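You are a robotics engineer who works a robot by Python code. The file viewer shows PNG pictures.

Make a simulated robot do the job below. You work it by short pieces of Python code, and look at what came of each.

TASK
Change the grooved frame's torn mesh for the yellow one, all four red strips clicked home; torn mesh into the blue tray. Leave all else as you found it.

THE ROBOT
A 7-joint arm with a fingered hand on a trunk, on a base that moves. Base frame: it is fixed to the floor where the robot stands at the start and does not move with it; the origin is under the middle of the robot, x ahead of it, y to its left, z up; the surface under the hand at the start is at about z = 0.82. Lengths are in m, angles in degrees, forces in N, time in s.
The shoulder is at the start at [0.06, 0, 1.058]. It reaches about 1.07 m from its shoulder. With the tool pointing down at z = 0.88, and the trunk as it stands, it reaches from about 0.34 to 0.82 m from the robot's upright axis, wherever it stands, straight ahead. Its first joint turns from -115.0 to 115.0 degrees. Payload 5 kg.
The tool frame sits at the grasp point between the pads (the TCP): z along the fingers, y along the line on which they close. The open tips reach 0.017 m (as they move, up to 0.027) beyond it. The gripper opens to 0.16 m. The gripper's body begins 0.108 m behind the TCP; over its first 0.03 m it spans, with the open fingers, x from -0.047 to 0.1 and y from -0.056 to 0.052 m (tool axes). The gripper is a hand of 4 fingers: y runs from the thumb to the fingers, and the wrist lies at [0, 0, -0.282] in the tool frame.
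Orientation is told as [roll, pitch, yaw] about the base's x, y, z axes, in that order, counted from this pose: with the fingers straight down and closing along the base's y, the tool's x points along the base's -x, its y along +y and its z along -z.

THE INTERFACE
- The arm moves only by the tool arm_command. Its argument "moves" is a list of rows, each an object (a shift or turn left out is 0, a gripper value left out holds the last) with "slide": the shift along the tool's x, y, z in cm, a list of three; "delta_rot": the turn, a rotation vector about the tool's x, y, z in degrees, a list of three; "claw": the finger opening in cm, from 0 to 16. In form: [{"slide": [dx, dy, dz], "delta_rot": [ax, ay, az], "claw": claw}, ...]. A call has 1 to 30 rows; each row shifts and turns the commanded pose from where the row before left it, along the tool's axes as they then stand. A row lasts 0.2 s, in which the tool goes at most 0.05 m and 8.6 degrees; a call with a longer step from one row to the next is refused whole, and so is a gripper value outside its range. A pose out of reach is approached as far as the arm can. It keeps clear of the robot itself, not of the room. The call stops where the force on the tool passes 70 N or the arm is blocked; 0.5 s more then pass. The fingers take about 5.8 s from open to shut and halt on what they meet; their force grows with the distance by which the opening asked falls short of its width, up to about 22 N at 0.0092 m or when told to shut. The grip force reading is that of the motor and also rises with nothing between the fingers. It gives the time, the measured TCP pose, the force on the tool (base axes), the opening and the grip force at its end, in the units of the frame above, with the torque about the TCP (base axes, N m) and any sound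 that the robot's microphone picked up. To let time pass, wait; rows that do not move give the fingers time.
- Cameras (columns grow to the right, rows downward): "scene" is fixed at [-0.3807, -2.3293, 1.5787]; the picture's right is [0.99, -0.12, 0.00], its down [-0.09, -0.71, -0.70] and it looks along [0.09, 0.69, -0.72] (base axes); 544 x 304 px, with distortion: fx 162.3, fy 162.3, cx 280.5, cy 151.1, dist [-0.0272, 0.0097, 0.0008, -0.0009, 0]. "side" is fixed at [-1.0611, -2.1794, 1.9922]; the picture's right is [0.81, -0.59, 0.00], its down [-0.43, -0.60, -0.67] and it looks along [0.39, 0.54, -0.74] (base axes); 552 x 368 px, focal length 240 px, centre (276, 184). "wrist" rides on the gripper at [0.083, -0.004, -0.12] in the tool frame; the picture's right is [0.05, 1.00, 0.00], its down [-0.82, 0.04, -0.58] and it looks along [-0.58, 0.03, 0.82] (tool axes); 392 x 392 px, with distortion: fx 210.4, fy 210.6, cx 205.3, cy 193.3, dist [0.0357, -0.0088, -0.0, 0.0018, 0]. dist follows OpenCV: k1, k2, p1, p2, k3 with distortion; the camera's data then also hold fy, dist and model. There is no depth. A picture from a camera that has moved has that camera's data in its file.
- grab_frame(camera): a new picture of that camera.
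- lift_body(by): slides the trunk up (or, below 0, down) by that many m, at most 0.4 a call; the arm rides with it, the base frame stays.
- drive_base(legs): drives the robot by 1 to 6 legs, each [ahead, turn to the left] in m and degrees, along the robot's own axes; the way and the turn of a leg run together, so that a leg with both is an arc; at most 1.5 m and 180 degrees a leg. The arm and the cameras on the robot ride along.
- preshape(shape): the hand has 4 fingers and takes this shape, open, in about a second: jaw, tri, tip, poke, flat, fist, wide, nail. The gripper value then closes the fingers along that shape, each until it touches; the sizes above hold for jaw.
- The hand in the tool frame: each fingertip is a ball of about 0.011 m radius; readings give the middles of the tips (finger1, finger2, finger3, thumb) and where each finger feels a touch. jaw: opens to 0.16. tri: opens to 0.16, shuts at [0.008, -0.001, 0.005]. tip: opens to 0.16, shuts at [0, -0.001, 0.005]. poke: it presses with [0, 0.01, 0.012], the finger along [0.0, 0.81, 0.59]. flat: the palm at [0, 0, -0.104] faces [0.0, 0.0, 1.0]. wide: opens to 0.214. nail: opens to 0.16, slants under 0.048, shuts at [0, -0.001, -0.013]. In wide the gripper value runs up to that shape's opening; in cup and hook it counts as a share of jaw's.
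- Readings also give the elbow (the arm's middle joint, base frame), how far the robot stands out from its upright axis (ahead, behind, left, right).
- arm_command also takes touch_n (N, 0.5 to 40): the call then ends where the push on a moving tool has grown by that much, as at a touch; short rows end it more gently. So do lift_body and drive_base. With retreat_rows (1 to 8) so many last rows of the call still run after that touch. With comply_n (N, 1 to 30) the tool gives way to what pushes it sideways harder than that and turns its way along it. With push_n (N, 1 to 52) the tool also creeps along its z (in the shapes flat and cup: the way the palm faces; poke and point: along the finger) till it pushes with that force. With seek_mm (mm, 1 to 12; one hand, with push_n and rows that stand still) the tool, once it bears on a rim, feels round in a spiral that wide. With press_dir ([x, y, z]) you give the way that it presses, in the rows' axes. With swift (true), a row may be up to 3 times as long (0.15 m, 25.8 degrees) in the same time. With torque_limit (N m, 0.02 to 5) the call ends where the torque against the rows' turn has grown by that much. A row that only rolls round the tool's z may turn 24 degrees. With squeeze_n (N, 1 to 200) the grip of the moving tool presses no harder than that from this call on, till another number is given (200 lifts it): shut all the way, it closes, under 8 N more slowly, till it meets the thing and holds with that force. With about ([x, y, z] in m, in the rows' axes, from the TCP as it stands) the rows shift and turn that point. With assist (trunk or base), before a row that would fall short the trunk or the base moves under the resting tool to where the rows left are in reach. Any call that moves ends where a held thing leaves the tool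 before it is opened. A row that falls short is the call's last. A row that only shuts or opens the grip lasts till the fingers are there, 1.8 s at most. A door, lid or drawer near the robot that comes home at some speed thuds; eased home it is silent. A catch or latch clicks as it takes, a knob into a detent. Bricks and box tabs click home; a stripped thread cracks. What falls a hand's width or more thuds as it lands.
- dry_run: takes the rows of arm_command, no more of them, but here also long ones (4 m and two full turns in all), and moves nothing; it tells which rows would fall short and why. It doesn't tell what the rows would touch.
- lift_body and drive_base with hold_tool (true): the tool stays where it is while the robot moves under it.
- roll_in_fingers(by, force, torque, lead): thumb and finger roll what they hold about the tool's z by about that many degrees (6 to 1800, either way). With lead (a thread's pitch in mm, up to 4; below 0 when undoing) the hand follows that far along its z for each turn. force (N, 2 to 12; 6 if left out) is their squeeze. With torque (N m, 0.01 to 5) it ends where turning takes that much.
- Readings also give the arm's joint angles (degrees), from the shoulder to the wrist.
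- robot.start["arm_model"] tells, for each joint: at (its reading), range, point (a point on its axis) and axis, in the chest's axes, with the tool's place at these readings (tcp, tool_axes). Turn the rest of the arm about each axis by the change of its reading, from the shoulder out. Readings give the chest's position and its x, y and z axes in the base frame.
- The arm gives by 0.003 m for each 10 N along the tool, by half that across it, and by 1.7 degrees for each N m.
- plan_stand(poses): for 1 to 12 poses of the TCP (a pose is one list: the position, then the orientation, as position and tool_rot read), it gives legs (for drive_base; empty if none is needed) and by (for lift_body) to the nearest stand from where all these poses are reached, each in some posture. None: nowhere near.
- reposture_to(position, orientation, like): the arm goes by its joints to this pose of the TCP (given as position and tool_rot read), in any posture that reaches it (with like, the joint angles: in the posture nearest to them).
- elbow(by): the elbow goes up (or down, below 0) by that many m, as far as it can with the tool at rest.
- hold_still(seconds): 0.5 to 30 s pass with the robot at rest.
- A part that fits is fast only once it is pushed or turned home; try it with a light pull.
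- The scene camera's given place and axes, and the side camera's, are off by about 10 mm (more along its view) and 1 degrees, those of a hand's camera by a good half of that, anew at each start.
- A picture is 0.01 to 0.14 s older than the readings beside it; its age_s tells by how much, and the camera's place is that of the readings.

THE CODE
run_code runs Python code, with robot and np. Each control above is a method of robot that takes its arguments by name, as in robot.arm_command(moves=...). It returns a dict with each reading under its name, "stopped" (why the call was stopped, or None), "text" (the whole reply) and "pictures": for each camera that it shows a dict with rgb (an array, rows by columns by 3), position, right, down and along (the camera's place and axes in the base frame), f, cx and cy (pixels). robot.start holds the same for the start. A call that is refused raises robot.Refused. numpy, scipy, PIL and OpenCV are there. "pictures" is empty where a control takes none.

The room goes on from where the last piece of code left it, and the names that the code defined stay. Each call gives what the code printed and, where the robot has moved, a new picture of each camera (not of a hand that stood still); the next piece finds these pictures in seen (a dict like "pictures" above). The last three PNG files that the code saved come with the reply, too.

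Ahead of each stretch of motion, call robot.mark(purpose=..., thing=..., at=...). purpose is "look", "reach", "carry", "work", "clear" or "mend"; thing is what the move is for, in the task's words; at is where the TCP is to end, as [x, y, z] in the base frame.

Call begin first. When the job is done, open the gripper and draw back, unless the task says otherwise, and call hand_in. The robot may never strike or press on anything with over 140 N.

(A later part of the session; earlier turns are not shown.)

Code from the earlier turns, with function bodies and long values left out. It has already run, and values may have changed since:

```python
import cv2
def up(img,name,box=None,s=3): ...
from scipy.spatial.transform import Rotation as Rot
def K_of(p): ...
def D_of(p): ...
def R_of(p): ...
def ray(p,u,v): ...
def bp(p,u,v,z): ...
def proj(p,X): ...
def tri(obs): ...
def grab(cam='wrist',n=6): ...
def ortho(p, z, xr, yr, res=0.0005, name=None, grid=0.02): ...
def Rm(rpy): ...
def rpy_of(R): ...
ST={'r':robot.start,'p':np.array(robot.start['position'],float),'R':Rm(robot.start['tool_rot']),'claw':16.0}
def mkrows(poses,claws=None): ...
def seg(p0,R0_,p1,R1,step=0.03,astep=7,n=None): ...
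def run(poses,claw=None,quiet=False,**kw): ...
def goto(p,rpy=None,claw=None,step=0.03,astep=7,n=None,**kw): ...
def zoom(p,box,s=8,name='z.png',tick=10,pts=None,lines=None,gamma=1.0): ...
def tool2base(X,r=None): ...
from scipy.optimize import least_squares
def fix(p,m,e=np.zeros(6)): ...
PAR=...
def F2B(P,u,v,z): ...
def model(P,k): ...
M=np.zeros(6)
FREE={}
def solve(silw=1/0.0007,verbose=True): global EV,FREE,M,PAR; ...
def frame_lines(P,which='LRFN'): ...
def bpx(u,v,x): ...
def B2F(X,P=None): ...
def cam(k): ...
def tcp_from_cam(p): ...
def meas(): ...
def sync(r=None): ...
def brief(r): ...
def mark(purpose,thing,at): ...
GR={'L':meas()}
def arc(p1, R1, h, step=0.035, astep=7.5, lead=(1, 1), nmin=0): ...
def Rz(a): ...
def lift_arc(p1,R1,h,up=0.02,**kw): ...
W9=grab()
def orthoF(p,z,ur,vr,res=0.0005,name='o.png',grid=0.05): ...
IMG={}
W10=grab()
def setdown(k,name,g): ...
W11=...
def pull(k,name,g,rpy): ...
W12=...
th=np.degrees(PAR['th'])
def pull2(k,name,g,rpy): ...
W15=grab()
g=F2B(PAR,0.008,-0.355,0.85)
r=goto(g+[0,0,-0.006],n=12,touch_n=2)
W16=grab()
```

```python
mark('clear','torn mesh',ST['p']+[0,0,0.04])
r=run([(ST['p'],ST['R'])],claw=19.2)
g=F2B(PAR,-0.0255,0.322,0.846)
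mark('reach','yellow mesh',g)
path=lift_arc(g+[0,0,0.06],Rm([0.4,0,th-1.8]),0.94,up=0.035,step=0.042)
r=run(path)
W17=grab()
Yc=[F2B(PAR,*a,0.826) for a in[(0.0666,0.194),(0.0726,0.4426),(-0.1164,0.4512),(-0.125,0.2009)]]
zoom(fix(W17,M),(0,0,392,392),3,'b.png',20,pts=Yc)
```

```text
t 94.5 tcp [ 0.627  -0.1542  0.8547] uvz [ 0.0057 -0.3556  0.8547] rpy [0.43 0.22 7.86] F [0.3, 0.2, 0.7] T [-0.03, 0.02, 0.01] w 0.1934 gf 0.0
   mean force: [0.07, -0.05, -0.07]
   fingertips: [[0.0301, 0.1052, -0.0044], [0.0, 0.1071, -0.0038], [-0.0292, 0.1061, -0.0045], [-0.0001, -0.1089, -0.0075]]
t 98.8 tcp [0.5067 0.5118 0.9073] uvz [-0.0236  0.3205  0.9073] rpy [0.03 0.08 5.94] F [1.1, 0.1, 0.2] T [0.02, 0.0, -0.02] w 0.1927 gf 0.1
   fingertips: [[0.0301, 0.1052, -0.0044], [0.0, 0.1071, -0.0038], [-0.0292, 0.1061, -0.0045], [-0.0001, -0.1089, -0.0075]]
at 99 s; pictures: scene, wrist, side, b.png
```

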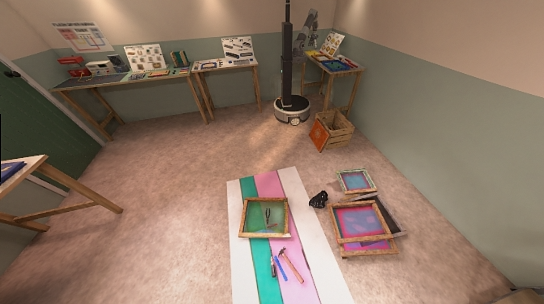

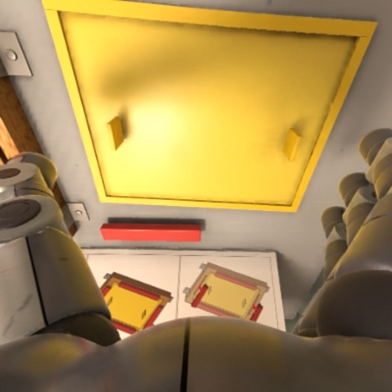

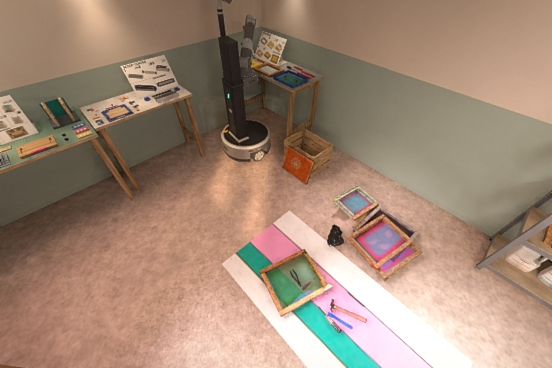

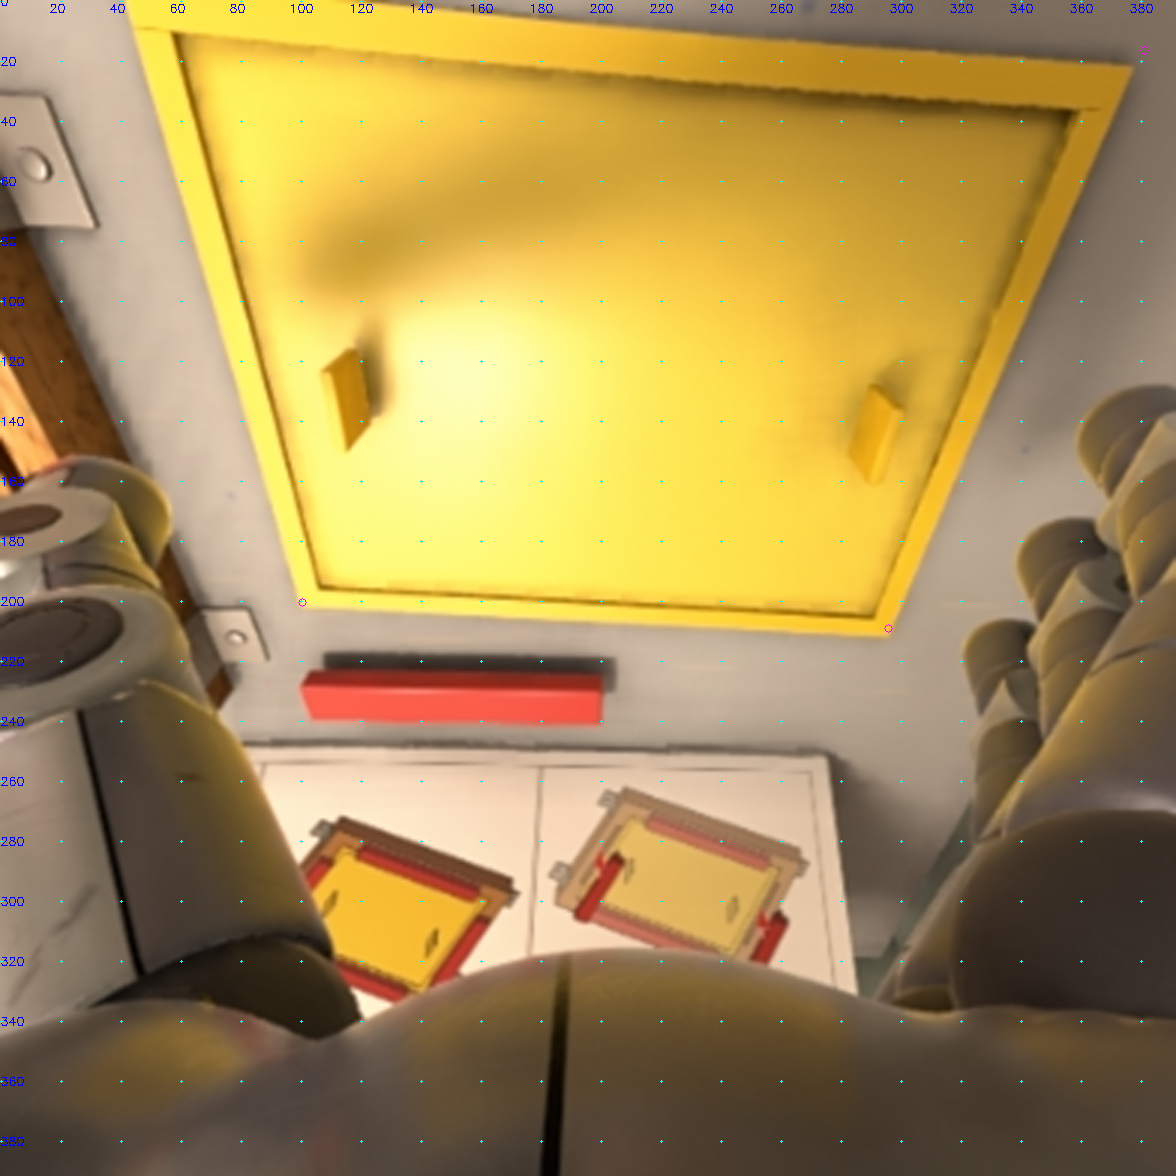

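```python
from scipy.ndimage import map_coordinates, gaussian_filter
def edgepts(p,A,B,ch,inside,rng=5,n=30,t0=.06,t1=.94,ok=None,minmag=3):
    # subpixel points where ch falls going away from 'inside'
    ts=np.linspace(t0,t1,n); X=A+np.outer(ts,B-A); q=proj(p,X); q2=proj(p,X+(B-A)*0.005); ci=proj(p,inside)[0]; out=[]
    for a,b in zip(q,q2):
        if not(2<a[0]<389 and 2<a[1]<389): continue
        if ok is not None and not ok(a): continue
        d=(b-a)/np.linalg.norm(b-a); nn=np.array([-d[1],d[0]])
        if nn@(a-ci)<0: nn=-nn
        s=np.arange(-rng,rng+.01,.25)
        pr=np.mean([map_coordinates(ch,((a+k*d)[None]+np.outer(s,nn))[:,::-1].T,order=1,mode='nearest') for k in(-1,0,1)],0)
        gr=-np.gradient(gaussian_filter(pr,2))*4; i=gr.argmax()
        if i<3 or i>len(s)-4 or gr[i]<minmag: continue
        w=np.clip(gr-0.5*gr[i],0,None)*(np.abs(s-s[i])<2); out.append(a+nn*(w@s)/w.sum())
    return np.array(out).reshape(-1,2)
def lineres(p,A,B,pts):
    if len(pts)==0: return np.zeros(0)
    n=cv2.undistortPoints(pts[:,None].astype(float),K_of(p),D_of(p))[:,0]; h=np.c_[n,np.ones(len(n))]
    l=R_of(p).T@np.cross(A-p['position'],B-p['position']); return h@l/np.hypot(l[0],l[1])*p['f']
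def rect(x,ha,hb):
    # x: u,v,z,roll,pitch,yaw(deg) in frame axes
    R=Rz(th)@Rot.from_euler('xyz',x[3:6],degrees=True).as_matrix(); c=F2B(PAR,*x[:3])
    C=[c+R@np.array([i*ha,j*hb,0]) for i,j in[(1,1),(1,-1),(-1,-1),(-1,1)]]
    return [(C[i],C[(i+1)%4]) for i in range(4)],c
def yel(p): a=p['rgb']; return 255*((a[...,0]+a[...,1])/2-a[...,2])/(a[...,0]+30)
c=fix(W17,M); x=np.array([-0.0255,0.322,0.825,0,0,-1.8])
L,cc=rect(x,.095,.125); E=[edgepts(c,A,B,yel(c),cc,8) for A,B in L]; print([len(e) for e in E])
f=lambda y:np.concatenate([lineres(c,A,B,e) for (A,B),e in zip(rect([y[0],y[1],0.825,0,0,y[2]],y[3],y[4])[0],E)])
s=least_squares(f,[x[0],x[1],x[5],.095,.125],loss='soft_l1',x_scale=[.001,.001,1,.001,.001]); print(s.x,s.fun.std()); YM=s.x
f=lambda y:np.concatenate([lineres(c,A,B,e) for (A,B),e in zip(rect(y,.095,.125)[0],E)])
s=least_squares(f,x,loss='soft_l1',x_scale=[.001,.001,.001,1,1,1]); print(s.x,s.fun.std())
for u,v in[(108.5,123),(115,150),(299,135.5),(291.5,161.5)]: print(B2F(bp(c,u,v,0.848)))
print(proj(c,[FREE['screw'],FREE['screw2']]))
```

```text
[30, 30, 17, 30]
[-0.0221  0.3218 -2.0534  0.0962  0.1263] 0.14262460755201076
[-0.0231  0.3219  0.8272 -0.1246 -0.195  -2.054 ] 0.1469889564821139
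[-0.038   0.2365  0.848 ]
[-0.0126  0.2365  0.848 ]
[-0.0321  0.4076  0.848 ]
[-0.0058  0.4081  0.848 ]
[[ 79.3671 210.5076]
 [ 13.2948  52.4723]]
at 99 s; pictures: none, as the robot has not moved
```

```python
g=F2B(PAR,-0.0228,0.322,0.8465); mark('reach','yellow mesh',g)
r=goto(g+[0,0,0.02],[0.4,0,th-2.05],n=3,claw=18.6); sync()
r=goto(g,[0.4,0,th-2.05],n=3,claw=18.2)
r=run([(ST['p'],ST['R'])],claw=15.2,squeeze_n=14)
GR['Y']=meas(); IMG['Yin']=grab()
up(IMG['Yin']['rgb'],'a.png',s=2)
if r['gripper_force']>8:
    g=F2B(PAR,0,0,0.87); mark('carry','yellow mesh',g)
    p0=ST['p'].copy(); pre=[(p0+[0,0,h],ST['R']) for h in(0.005,0.015,0.03,0.048)]
    ST['p']=pre[-1][0]; path=pre+arc(g+[0,0,0.02],Rm([0.4,0,th]),0.915,step=0.026); ST['p']=p0
    r=run(path)
    IMG['Yover']=grab(); zoom(fix(IMG['Yover'],M),(0,0,392,392),3,'b.png',20,lines=frame_lines(PAR,''))
```

```text
t 99.8 tcp [0.5113 0.5123 0.868 ] uvz [-0.019   0.3204  0.868 ] rpy [0.32 0.06 5.48] F [-0.1, 0.3, 0.9] T [0.01, 0.03, 0.02] w 0.1898 gf 8.5
   fingertips: [[0.0296, 0.1038, -0.0022], [0.0, 0.1039, -0.0011], [-0.0297, 0.1038, -0.003], [0.0003, -0.104, -0.0029]]
t 100.9 tcp [0.5061 0.5135 0.8468] uvz [-0.024   0.3223  0.8468] rpy [ 0.31 -0.01  5.52] F [-0.4, -0.8, 0.0] T [0.03, 0.01, 0.01] w 0.1838 gf 0.0
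   fingertips: [[0.0298, 0.1015, -0.0006], [-0.0003, 0.1006, -0.0012], [-0.03, 0.1012, 0.0007], [0.0004, -0.103, -0.0021]]
t 102.2 tcp [0.5046 0.5144 0.8457] uvz [-0.0254  0.3234  0.8457] rpy [-0.01  0.01  5.56] F [-0.5, -1.3, 4.8] T [-0.35, -0.05, 0.01] w 0.1586 gf 13.8
   mean force: [0.28, 0.07, 0.9]
   fingertips: [[0.0305, 0.0822, 0.009], [0.0001, 0.0985, 0.0021], [-0.03, 0.0807, 0.0091], [-0.0002, -0.0952, 0.0025]]
   touch: [-, [-0.0002, 0.0902, -0.0019], -, [-0.0009, -0.0854, -0.0022]]
t 106.1 tcp [0.5702 0.1968 0.8903] uvz [-0.0032 -0.0002  0.8903] rpy [ 0.34 -0.07  7.88] F [-0.8, 0.3, -1.7] T [-0.03, 0.0, 0.0] w 0.1561 gf 10.5
   fingertips: [[0.0306, 0.0773, 0.0092], [0.0001, 0.0985, 0.0021], [-0.0307, 0.0765, 0.0077], [-0.0002, -0.0952, 0.0025]]
   touch: [-, [0.0002, 0.0907, -0.0015], -, [-0.0002, -0.0854, 0.0]]
at 106 s; pictures: scene, wrist, side, a.png, b.png
```

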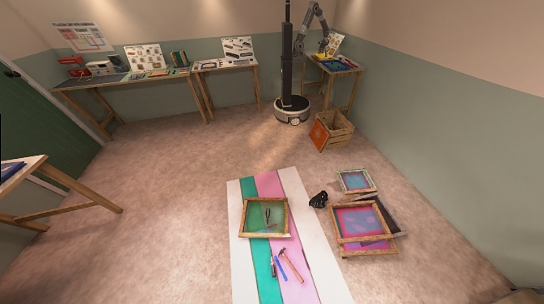

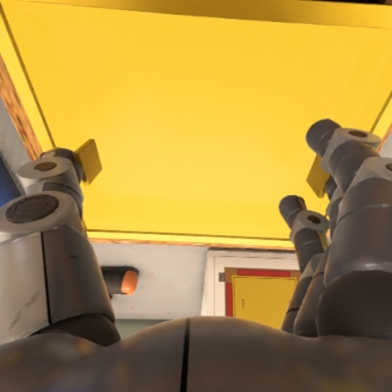

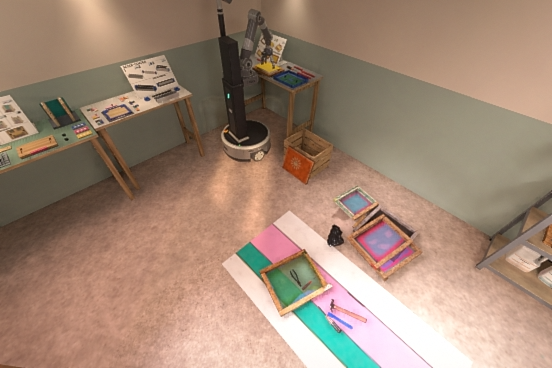

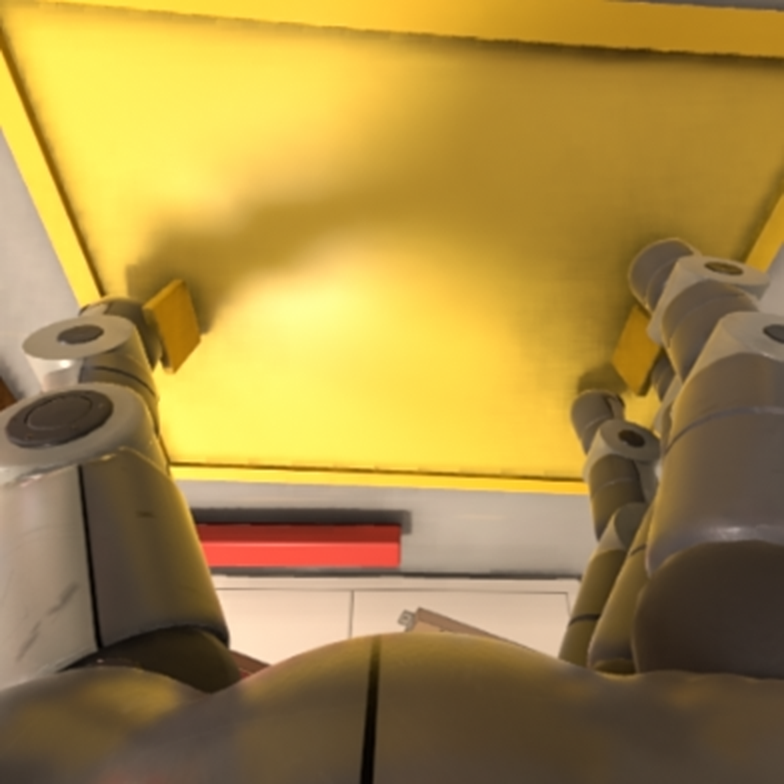

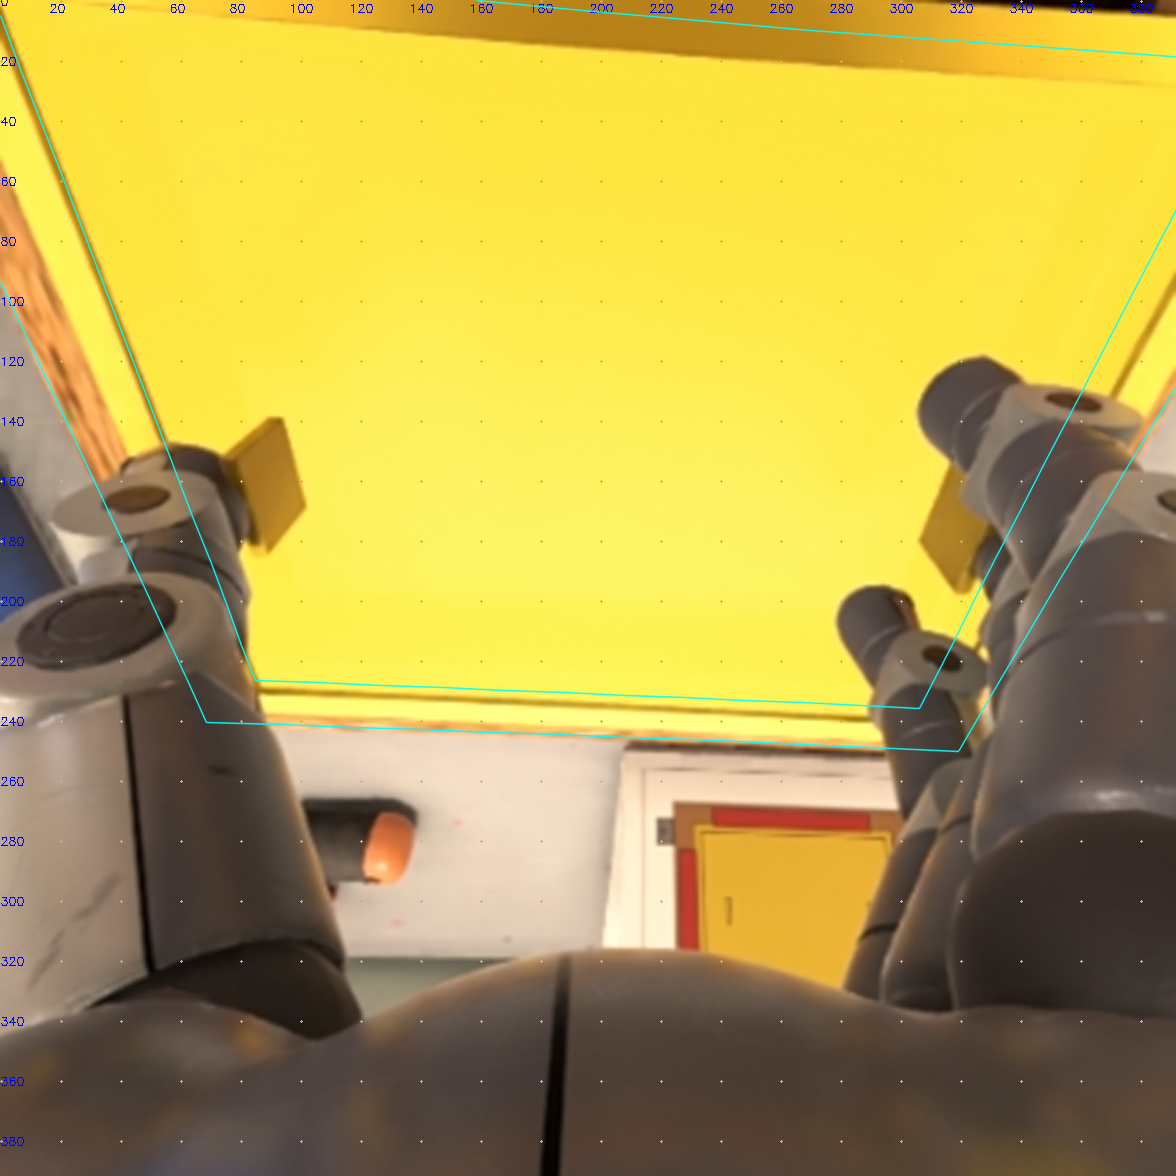

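```python
def okY(a): return not((a[1]>146 and a[0]<92) or (a[1]>146 and a[0]>286) or (a[1]>125 and 300<a[0]<384))
def fitY(p,x,show=None):
    c=fix(p,M); a=c['rgb']; ch=255*(a[...,1]-a[...,2])/(a[...,0]+30)
    for rng in(7,3):
        L,cc=rect(x,.095,.125); E=[edgepts(c,A,B,ch,cc,rng,n=70,ok=okY) for A,B in L]
        f=lambda y:np.concatenate([lineres(c,A,B,e) for (A,B),e in zip(rect(y,.095,.125)[0],E)]+[y[3:5]*0.5])
        s=least_squares(f,x,loss='soft_l1',f_scale=.3,x_scale=[.001,.001,.001,1,1,1]); x=s.x
    print([len(e) for e in E],x,s.fun.std())
    if show: zoom(c,(0,0,392,270),3,show,20,lines=rect(x,.095,.125)[0])
    return x
fitY(IMG['Yin'],np.array([-0.0228,0.323,0.8265,0,0,-2.05]))
xY=fitY(IMG['Yover'],np.array([-0.001,0.0,0.870,0,0,0.2]),'a.png')
zoom(fix(IMG['Yover'],M),(0,30,110,200),7,'b.png',10,lines=frame_lines(PAR,''))
zoom(fix(IMG['Yover'],M),(80,215,300,260),6,'c.png',10,lines=frame_lines(PAR,'')[4:],pts=[F2B(PAR,PAR['A'],v,PAR['zf']) for v in(-.1,-.05,0,.05,.1)])
```

```text
[64, 21, 11, 3] [-0.0254  0.3253  0.8257 -0.1301 -0.0687 -1.9104] 0.09611385751755952
[63, 22, 5, 3] [-0.0022  0.0041  0.8699  0.0394 -1.0606  1.0388] 0.47802552693867906
at 106 s; pictures: a.png, b.png, c.png
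```

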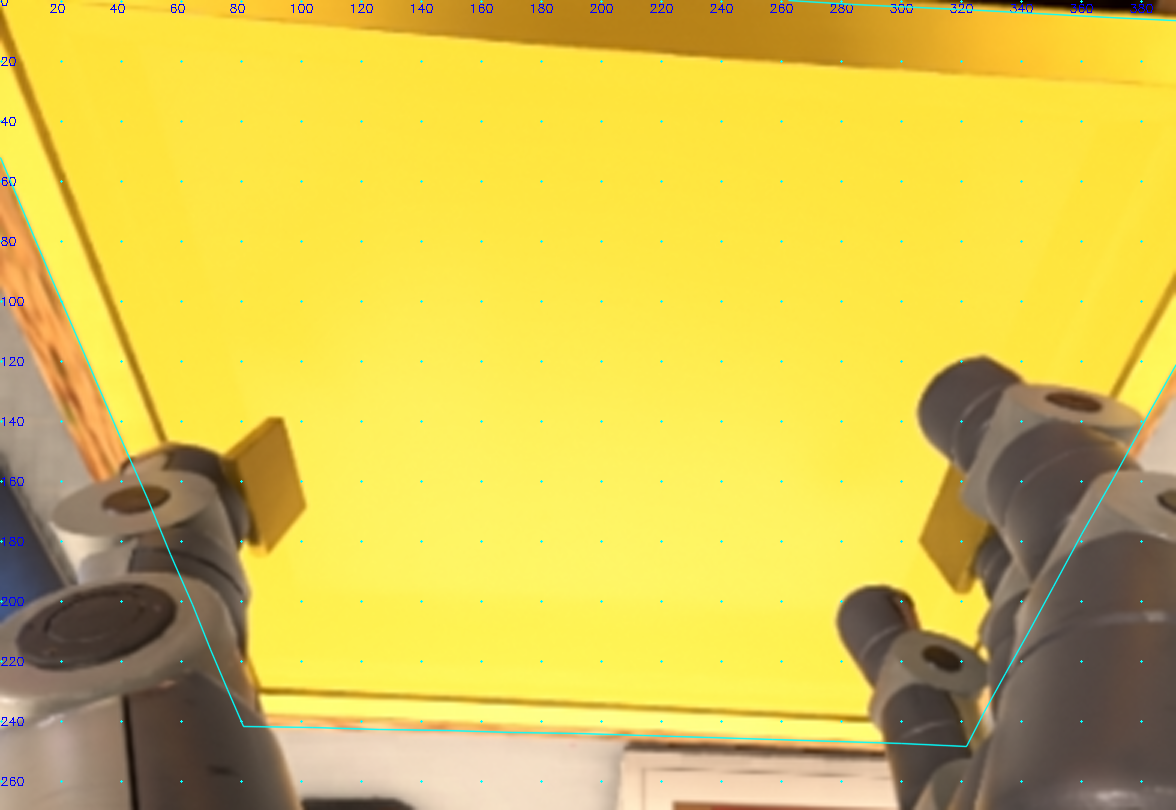

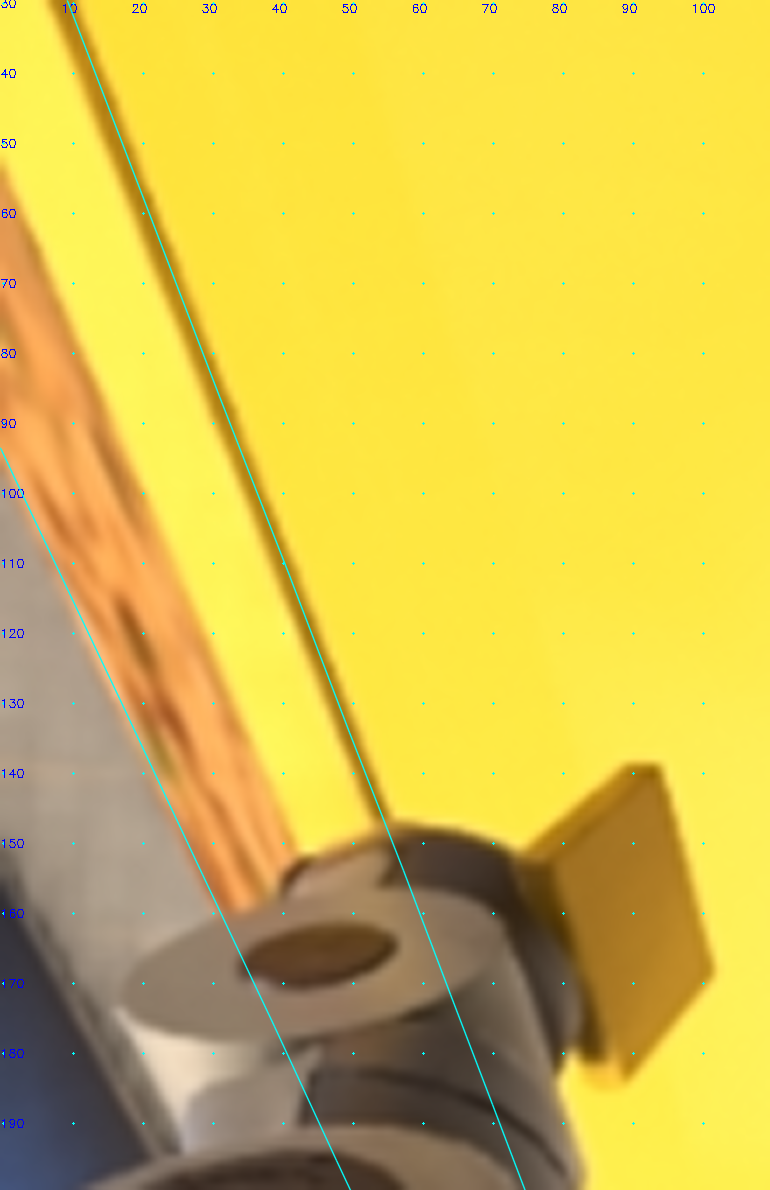

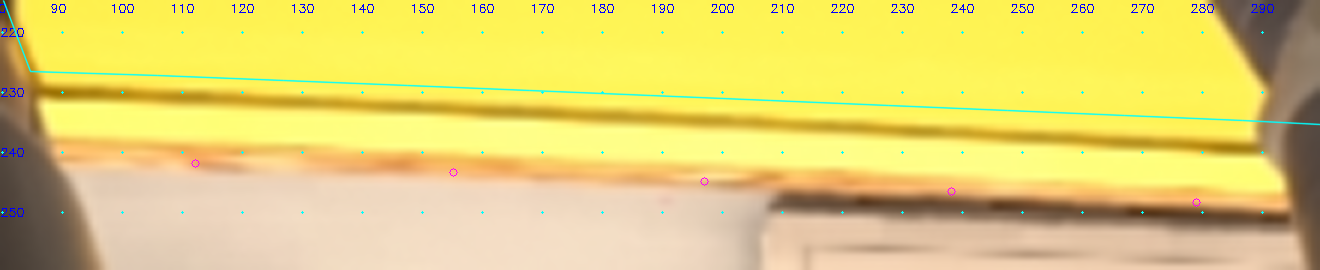

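```python
def fitY2(p,x,rim=None,show=None,outer='G'):
    c=fix(p,M); a=c['rgb']; G=a[...,1]; ch=G if outer=='G' else 255*(a[...,1]-a[...,2])/(a[...,0]+30)
    x=np.r_[x,0.0085]
    for rng in(4,2.5):
        L,cc=rect(x,.095,.125); E=[edgepts(c,A,B,ch,cc,rng,n=90,ok=okY) for A,B in L]
        Li,cc=rect(x,.095-x[6],.125-x[6]); Ei=[edgepts(c,A,B,G if i==2 else -G,cc,rng,n=70,ok=okY,minmag=8) for i,(A,B) in enumerate(Li)]
        f=lambda y:np.concatenate([lineres(c,A,B,e) for (A,B),e in zip(rect(y,.095,.125)[0]+rect(y,.095-y[6],.125-y[6])[0],E+Ei)])
        s=least_squares(f,x,loss='soft_l1',f_scale=.3,x_scale=[.001,.001,.001,1,1,1,.001]); x=s.x
    print([len(e) for e in E+Ei],x,s.fun.std())
    if show: zoom(c,(0,0,392,270),3,show,20,lines=rect(x,.095,.125)[0]+rect(x,.095-x[6],.125-x[6])[0])
    return x
xY=fitY2(IMG['Yover'],np.array([-0.003,0.002,0.8695,0,0,0.3]),show='a.png')
# frame as seen in the same picture
c=fix(IMG['Yover'],M); a=c['rgb']; wood=255*(a[...,0]-a[...,2])/(a[...,0]+30)
Lf=frame_lines(PAR,'')
for i in(0,1):
    e=edgepts(c,*Lf[i],wood,F2B(PAR,0,0,.85),3,n=60,ok=lambda q:okY(q) and q[0]<200); print(i,len(e),np.mean([B2F(bp(c,*q,PAR['zf'])) for q in e],0))
print(B2F(ST['p']),rpy_of(ST['R']),B2F(meas()[0]),PAR['A'],PAR['B'])
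```

```text
[78, 29, 9, 3, 65, 33, 63, 7] [-0.0033  0.0019  0.8694  1.0763 -0.2684  0.3853  0.0093] 0.4816750497008225
0 29 [ 0.121  -0.0603  0.8496]
1 10 [-0.0142 -0.1495  0.8496]
[-0.   -0.    0.89] [0.4    0.     7.7521] [-0.0032 -0.0002  0.8903] 0.11973467089825168 0.1492960313291763
at 106 s; pictures: a.png
```

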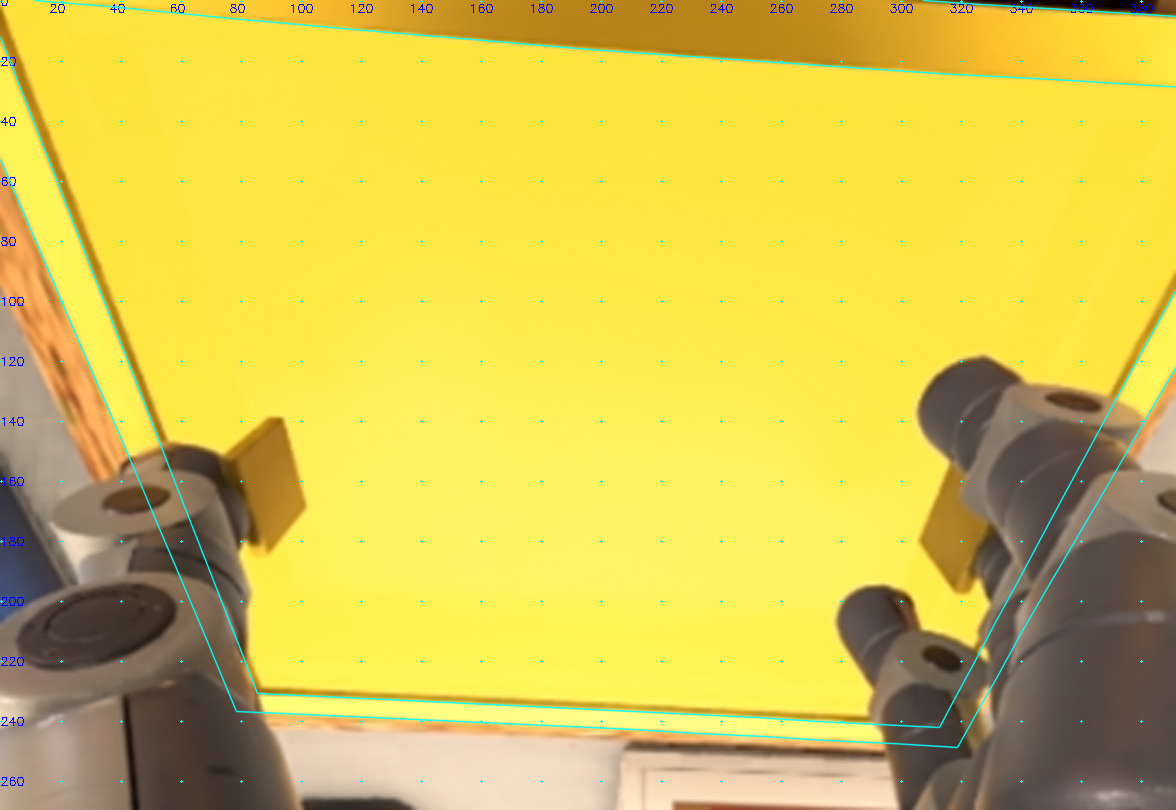

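```python
def nudge(d,rot=(0,0,0),n=2,**kw):
    Q=Rz(th); R=Q@Rot.from_euler('xyz',rot,degrees=True).as_matrix()@Q.T@ST['R']
    return run(seg(ST['p'],ST['R'],ST['p']+Q@np.array(d,float),R,n=n),**kw)
r=nudge([0.0033,-0.0018,-0.010],(-0.7,0.1,-0.35),n=3)
p=grab(); xY=fitY2(p,np.array([0,0,0.8595,0,0,0.0]),show='a.png')
```

```text
t 107.2 tcp [0.5755 0.197  0.8789] uvz [ 0.0021 -0.0007  0.8789] rpy [-0.26  0.2   7.33] F [-0.4, 0.0, -0.5] T [-0.02, 0.03, 0.0] w 0.1557 gf 10.4
   fingertips: [[0.0306, 0.0773, 0.0092], [0.0003, 0.0983, 0.002], [-0.0307, 0.0765, 0.0077], [-0.0002, -0.0952, 0.0025]]
   touch: [-, [-0.0006, 0.0893, -0.0014], -, [-0.0011, -0.0853, -0.0002]]
[82, 28, 15, 3, 65, 32, 64, 8] [ 0.002   0.0004  0.858   0.0447  0.2145 -0.1479  0.0092] 0.17491700107347313
at 107 s; pictures: scene, wrist, side, a.png
```

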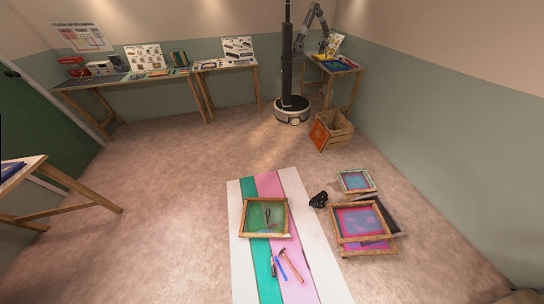

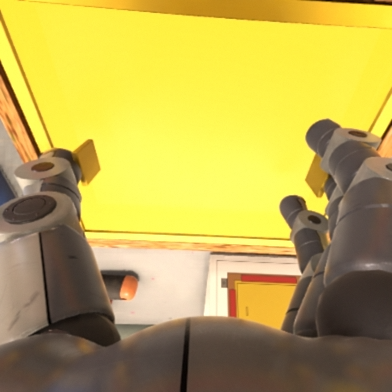

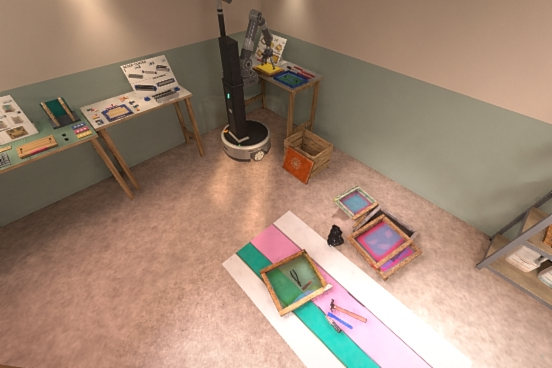

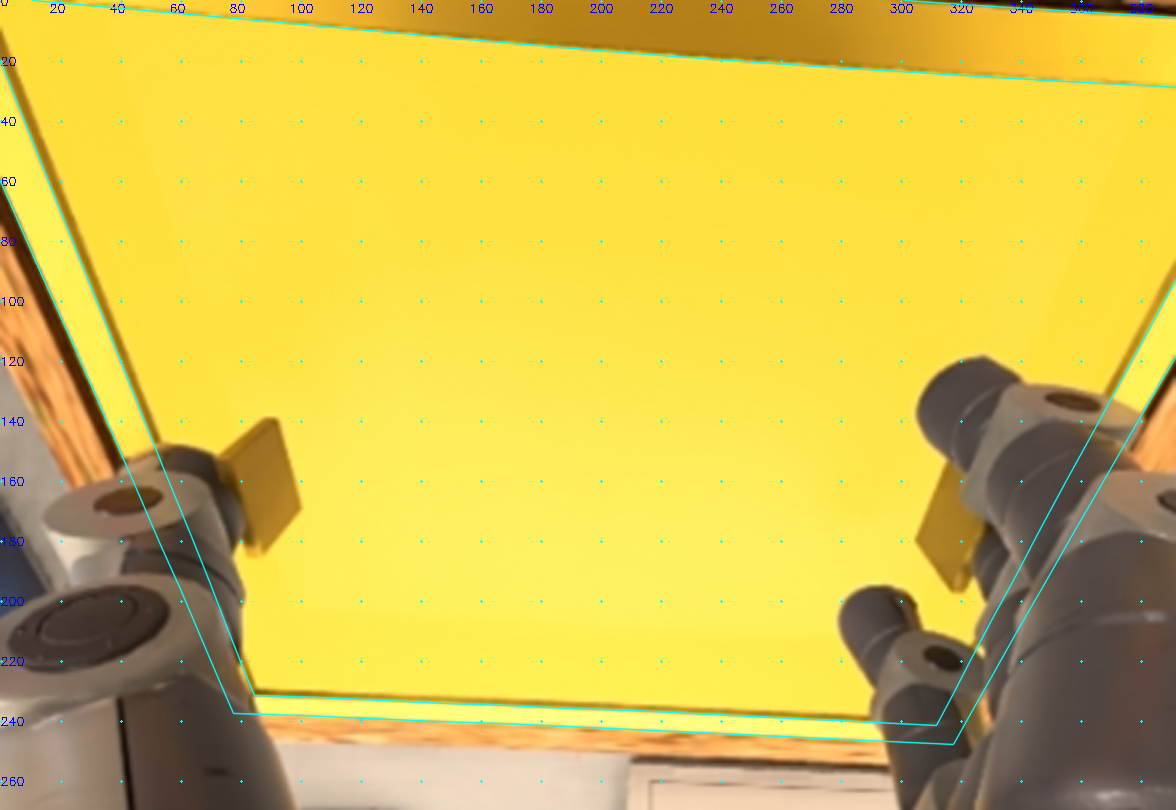

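```python
def framecheck(p):
    c=fix(p,M); a=c['rgb']; wood=255*(a[...,0]-a[...,2])/(a[...,0]+30); Lf=frame_lines(PAR,'')
    for i in(0,1):
        e=edgepts(c,*Lf[i],wood,F2B(PAR,0,0,.85),3,n=80,ok=lambda q:okY(q) and q[0]<200)
        if len(e)>2:
            X=np.array([B2F(bp(c,*q,PAR['zf'])) for q in e]); print(i,len(e),X.mean(0),np.degrees(np.polyfit(X[:,1-i],X[:,i],1)[0]))
framecheck(p); framecheck(IMG['Gin']); framecheck(W15)
zoom(fix(p,M),(290,0,392,40),12,'a.png',10)
zoom(fix(IMG['Gin'],M),(290,0,392,50),12,'b.png',10,lines=frame_lines(PAR,''))
```

```text
0 36 [ 0.1201 -0.0599  0.8496] 0.12737487819515758
1 7 [-0.0068 -0.149   0.8496] -1.4951720947947513
0 35 [ 0.1205 -0.0549  0.8496] 0.5580415019899264
0 41 [ 0.1204 -0.0649  0.8496] 0.33010312856037355
1 37 [-0.0249 -0.1503  0.8496] 0.0541357722576216
at 107 s; pictures: a.png, b.png
```

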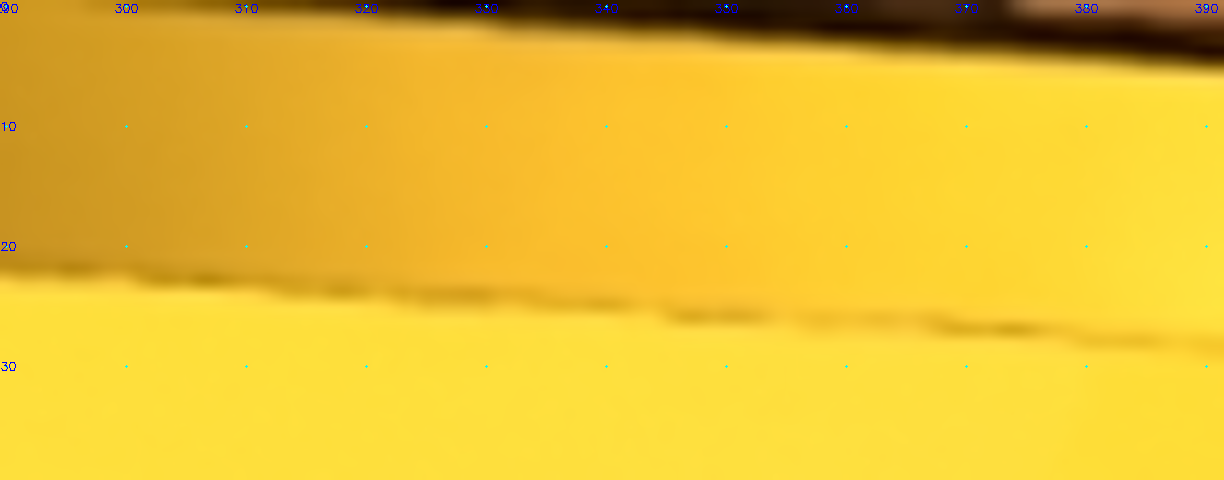

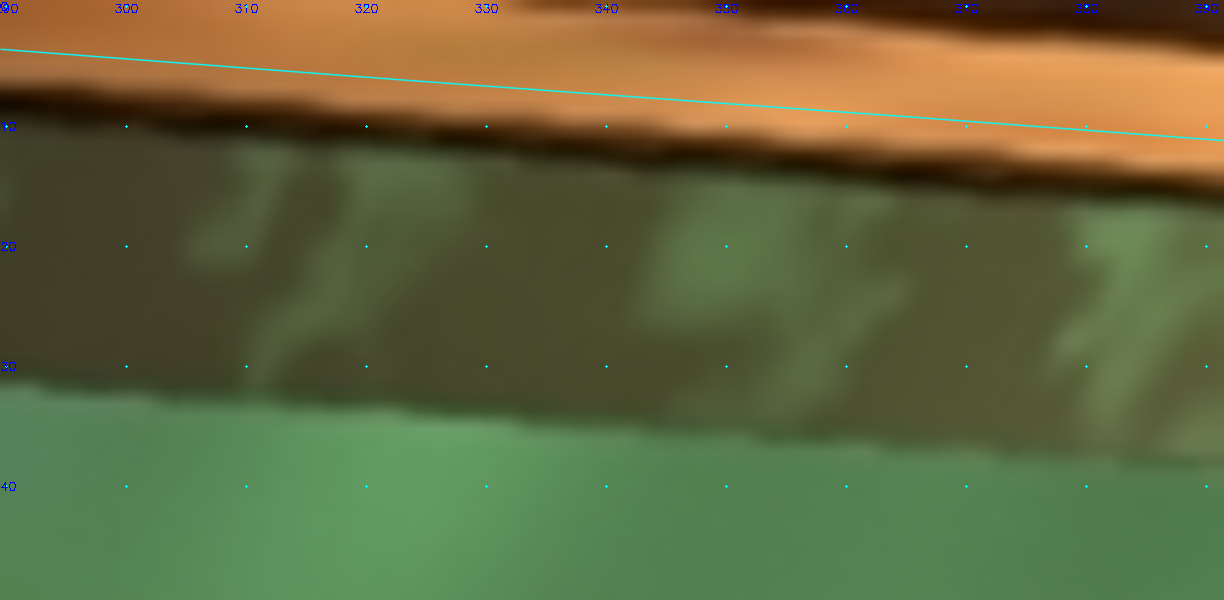

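```python
print(B2F(bp(fix(p,M),385,1.7,PAR['zf'])),B2F(bp(fix(p,M),374,0.5,PAR['zf'])))
r=nudge([-0.0014,-0.0002,-0.001],(0,0,0.05),n=1)
r=nudge([0,0,-0.010],n=6,touch_n=4)
p=grab(); xY=fitY2(p,np.array([0,0,meas()[0][2]-0.021,0,0,0.0]))
zoom(fix(p,M),(0,0,392,270),3,'a.png',20)
```

```text
[-0.0951  0.0935  0.8496] [-0.0953  0.0873  0.8496]
t 107.8 tcp [0.5738 0.1969 0.8782] uvz [ 0.0004 -0.0005  0.8782] rpy [-0.27  0.13  7.25] F [0.0, 0.4, 0.4] T [0.03, 0.0, 0.0] w 0.156 gf 12.0
   fingertips: [[0.0306, 0.0773, 0.0092], [0.0001, 0.0983, 0.0029], [-0.0307, 0.0765, 0.0077], [-0.0002, -0.0972, 0.0026]]
   touch: [-, [0.0004, 0.0884, -0.0012], -, [-0.0001, -0.086, -0.0013]]
t 109.4 tcp [0.5747 0.1952 0.8737] uvz [ 0.001  -0.0024  0.8737] rpy [-0.46  0.13  7.2 ] F [0.8, -0.8, 0.6] T [-0.13, -0.04, 0.02] w 0.1566 gf 12.8
   fingertips: [[0.0306, 0.0773, 0.0092], [0.0005, 0.0978, 0.0023], [-0.0307, 0.0765, 0.0077], [0.0, -0.0957, 0.0009]]
   touch: [-, [-0.0003, 0.0888, -0.0025], -, [0.0004, -0.085, -0.0004]]
   stopped in row 6: the force on the tool changed by as much as was asked; the commanded pose now lies on the row's line, as far along as the tool got
[80, 29, 0, 3, 64, 33, 0, 8] [-0.0002 -0.0012  0.8531  0.3264 -2.0808  0.0424  0.0091] 0.137773443234368
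at 109 s; pictures: scene, wrist, side, a.png
```

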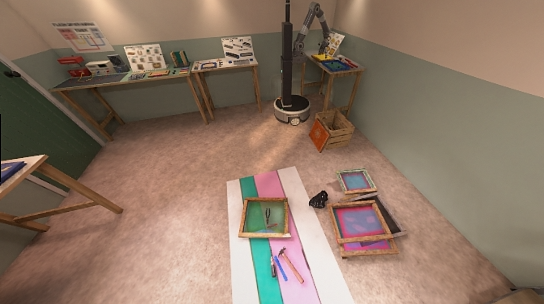

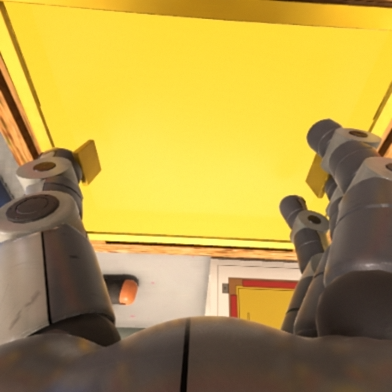

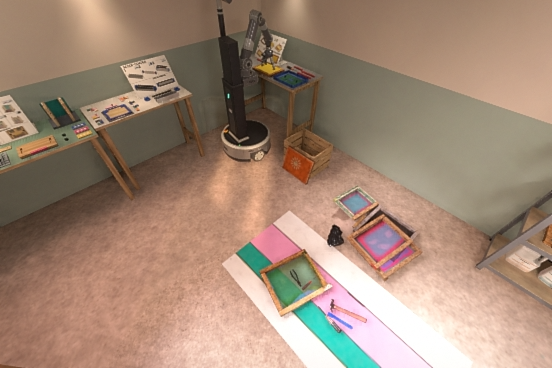

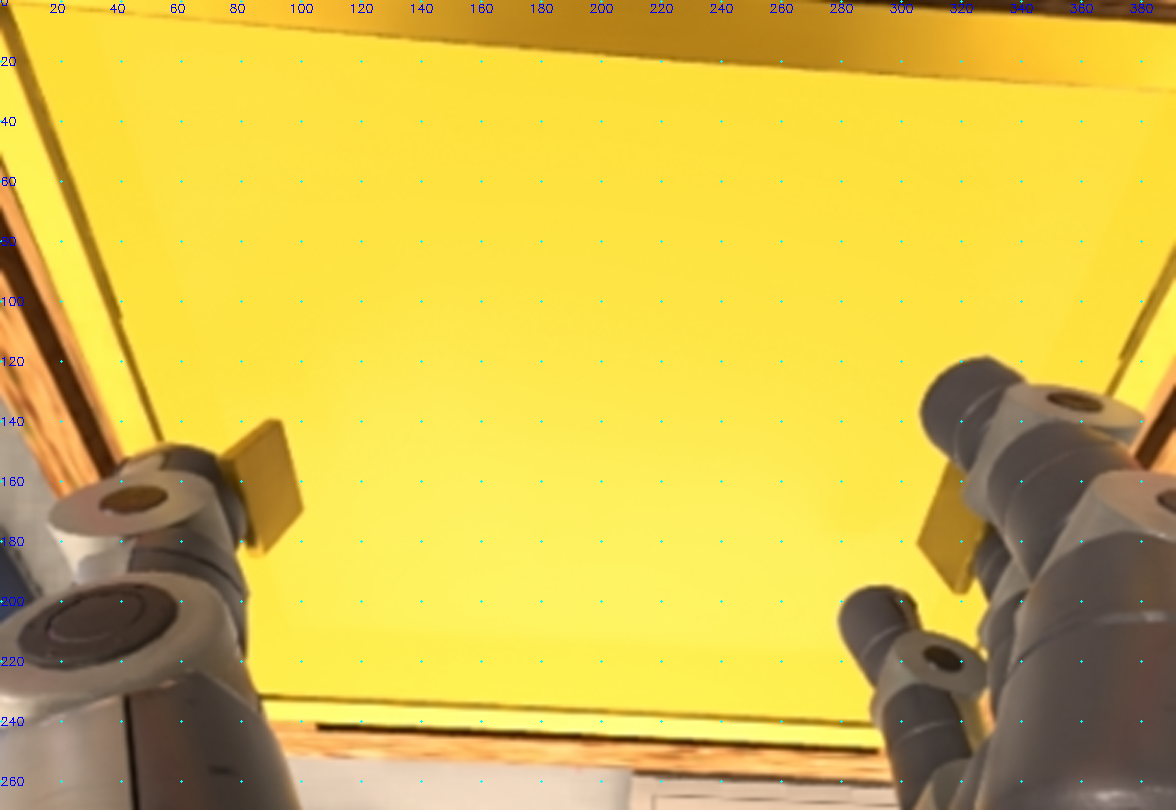

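```python
r=nudge([-0.0018,0.0008,0],n=2)
r=nudge([0,0,-0.0045],n=3,touch_n=6)
p=grab(); xY=fitY2(p,np.array([0,0,meas()[0][2]-0.021,0,0,0.0]))
zoom(fix(p,M),(0,0,392,270),3,'a.png',20)
```

```text
t 110.0 tcp [0.5737 0.1954 0.8725] uvz [ 0.0001 -0.002   0.8725] rpy [-0.38  0.08  7.39] F [1.1, 1.4, -0.3] T [-0.06, 0.0, 0.2] w 0.1566 gf 11.2
   fingertips: [[0.0306, 0.0773, 0.0092], [0.0005, 0.0978, 0.0023], [-0.0307, 0.0765, 0.0077], [0.0, -0.0957, 0.0009]]
   touch: [-, [-0.0002, 0.0899, -0.0021], -, [0.0, -0.0857, -0.0002]]
t 111.1 tcp [0.5731 0.1974 0.871 ] uvz [-0.0003  0.      0.871 ] rpy [-0.12 -0.04  7.45] F [3.1, 1.3, 4.1] T [0.01, 0.03, 0.06] w 0.1561 gf 10.9
   fingertips: [[0.0306, 0.0773, 0.0092], [0.0005, 0.0978, 0.0023], [-0.0295, 0.0769, 0.0076], [-0.0005, -0.0973, 0.0017]]
   touch: [-, [0.0006, 0.0888, -0.0023], -, [0.0001, -0.085, -0.0013]]
[82, 26, 15, 3, 65, 31, 68, 8] [0.0006 0.0011 0.8508 0.2158 0.2333 0.0691 0.0095] 0.26113860641475556
at 111 s; pictures: scene, wrist, side, a.png
```

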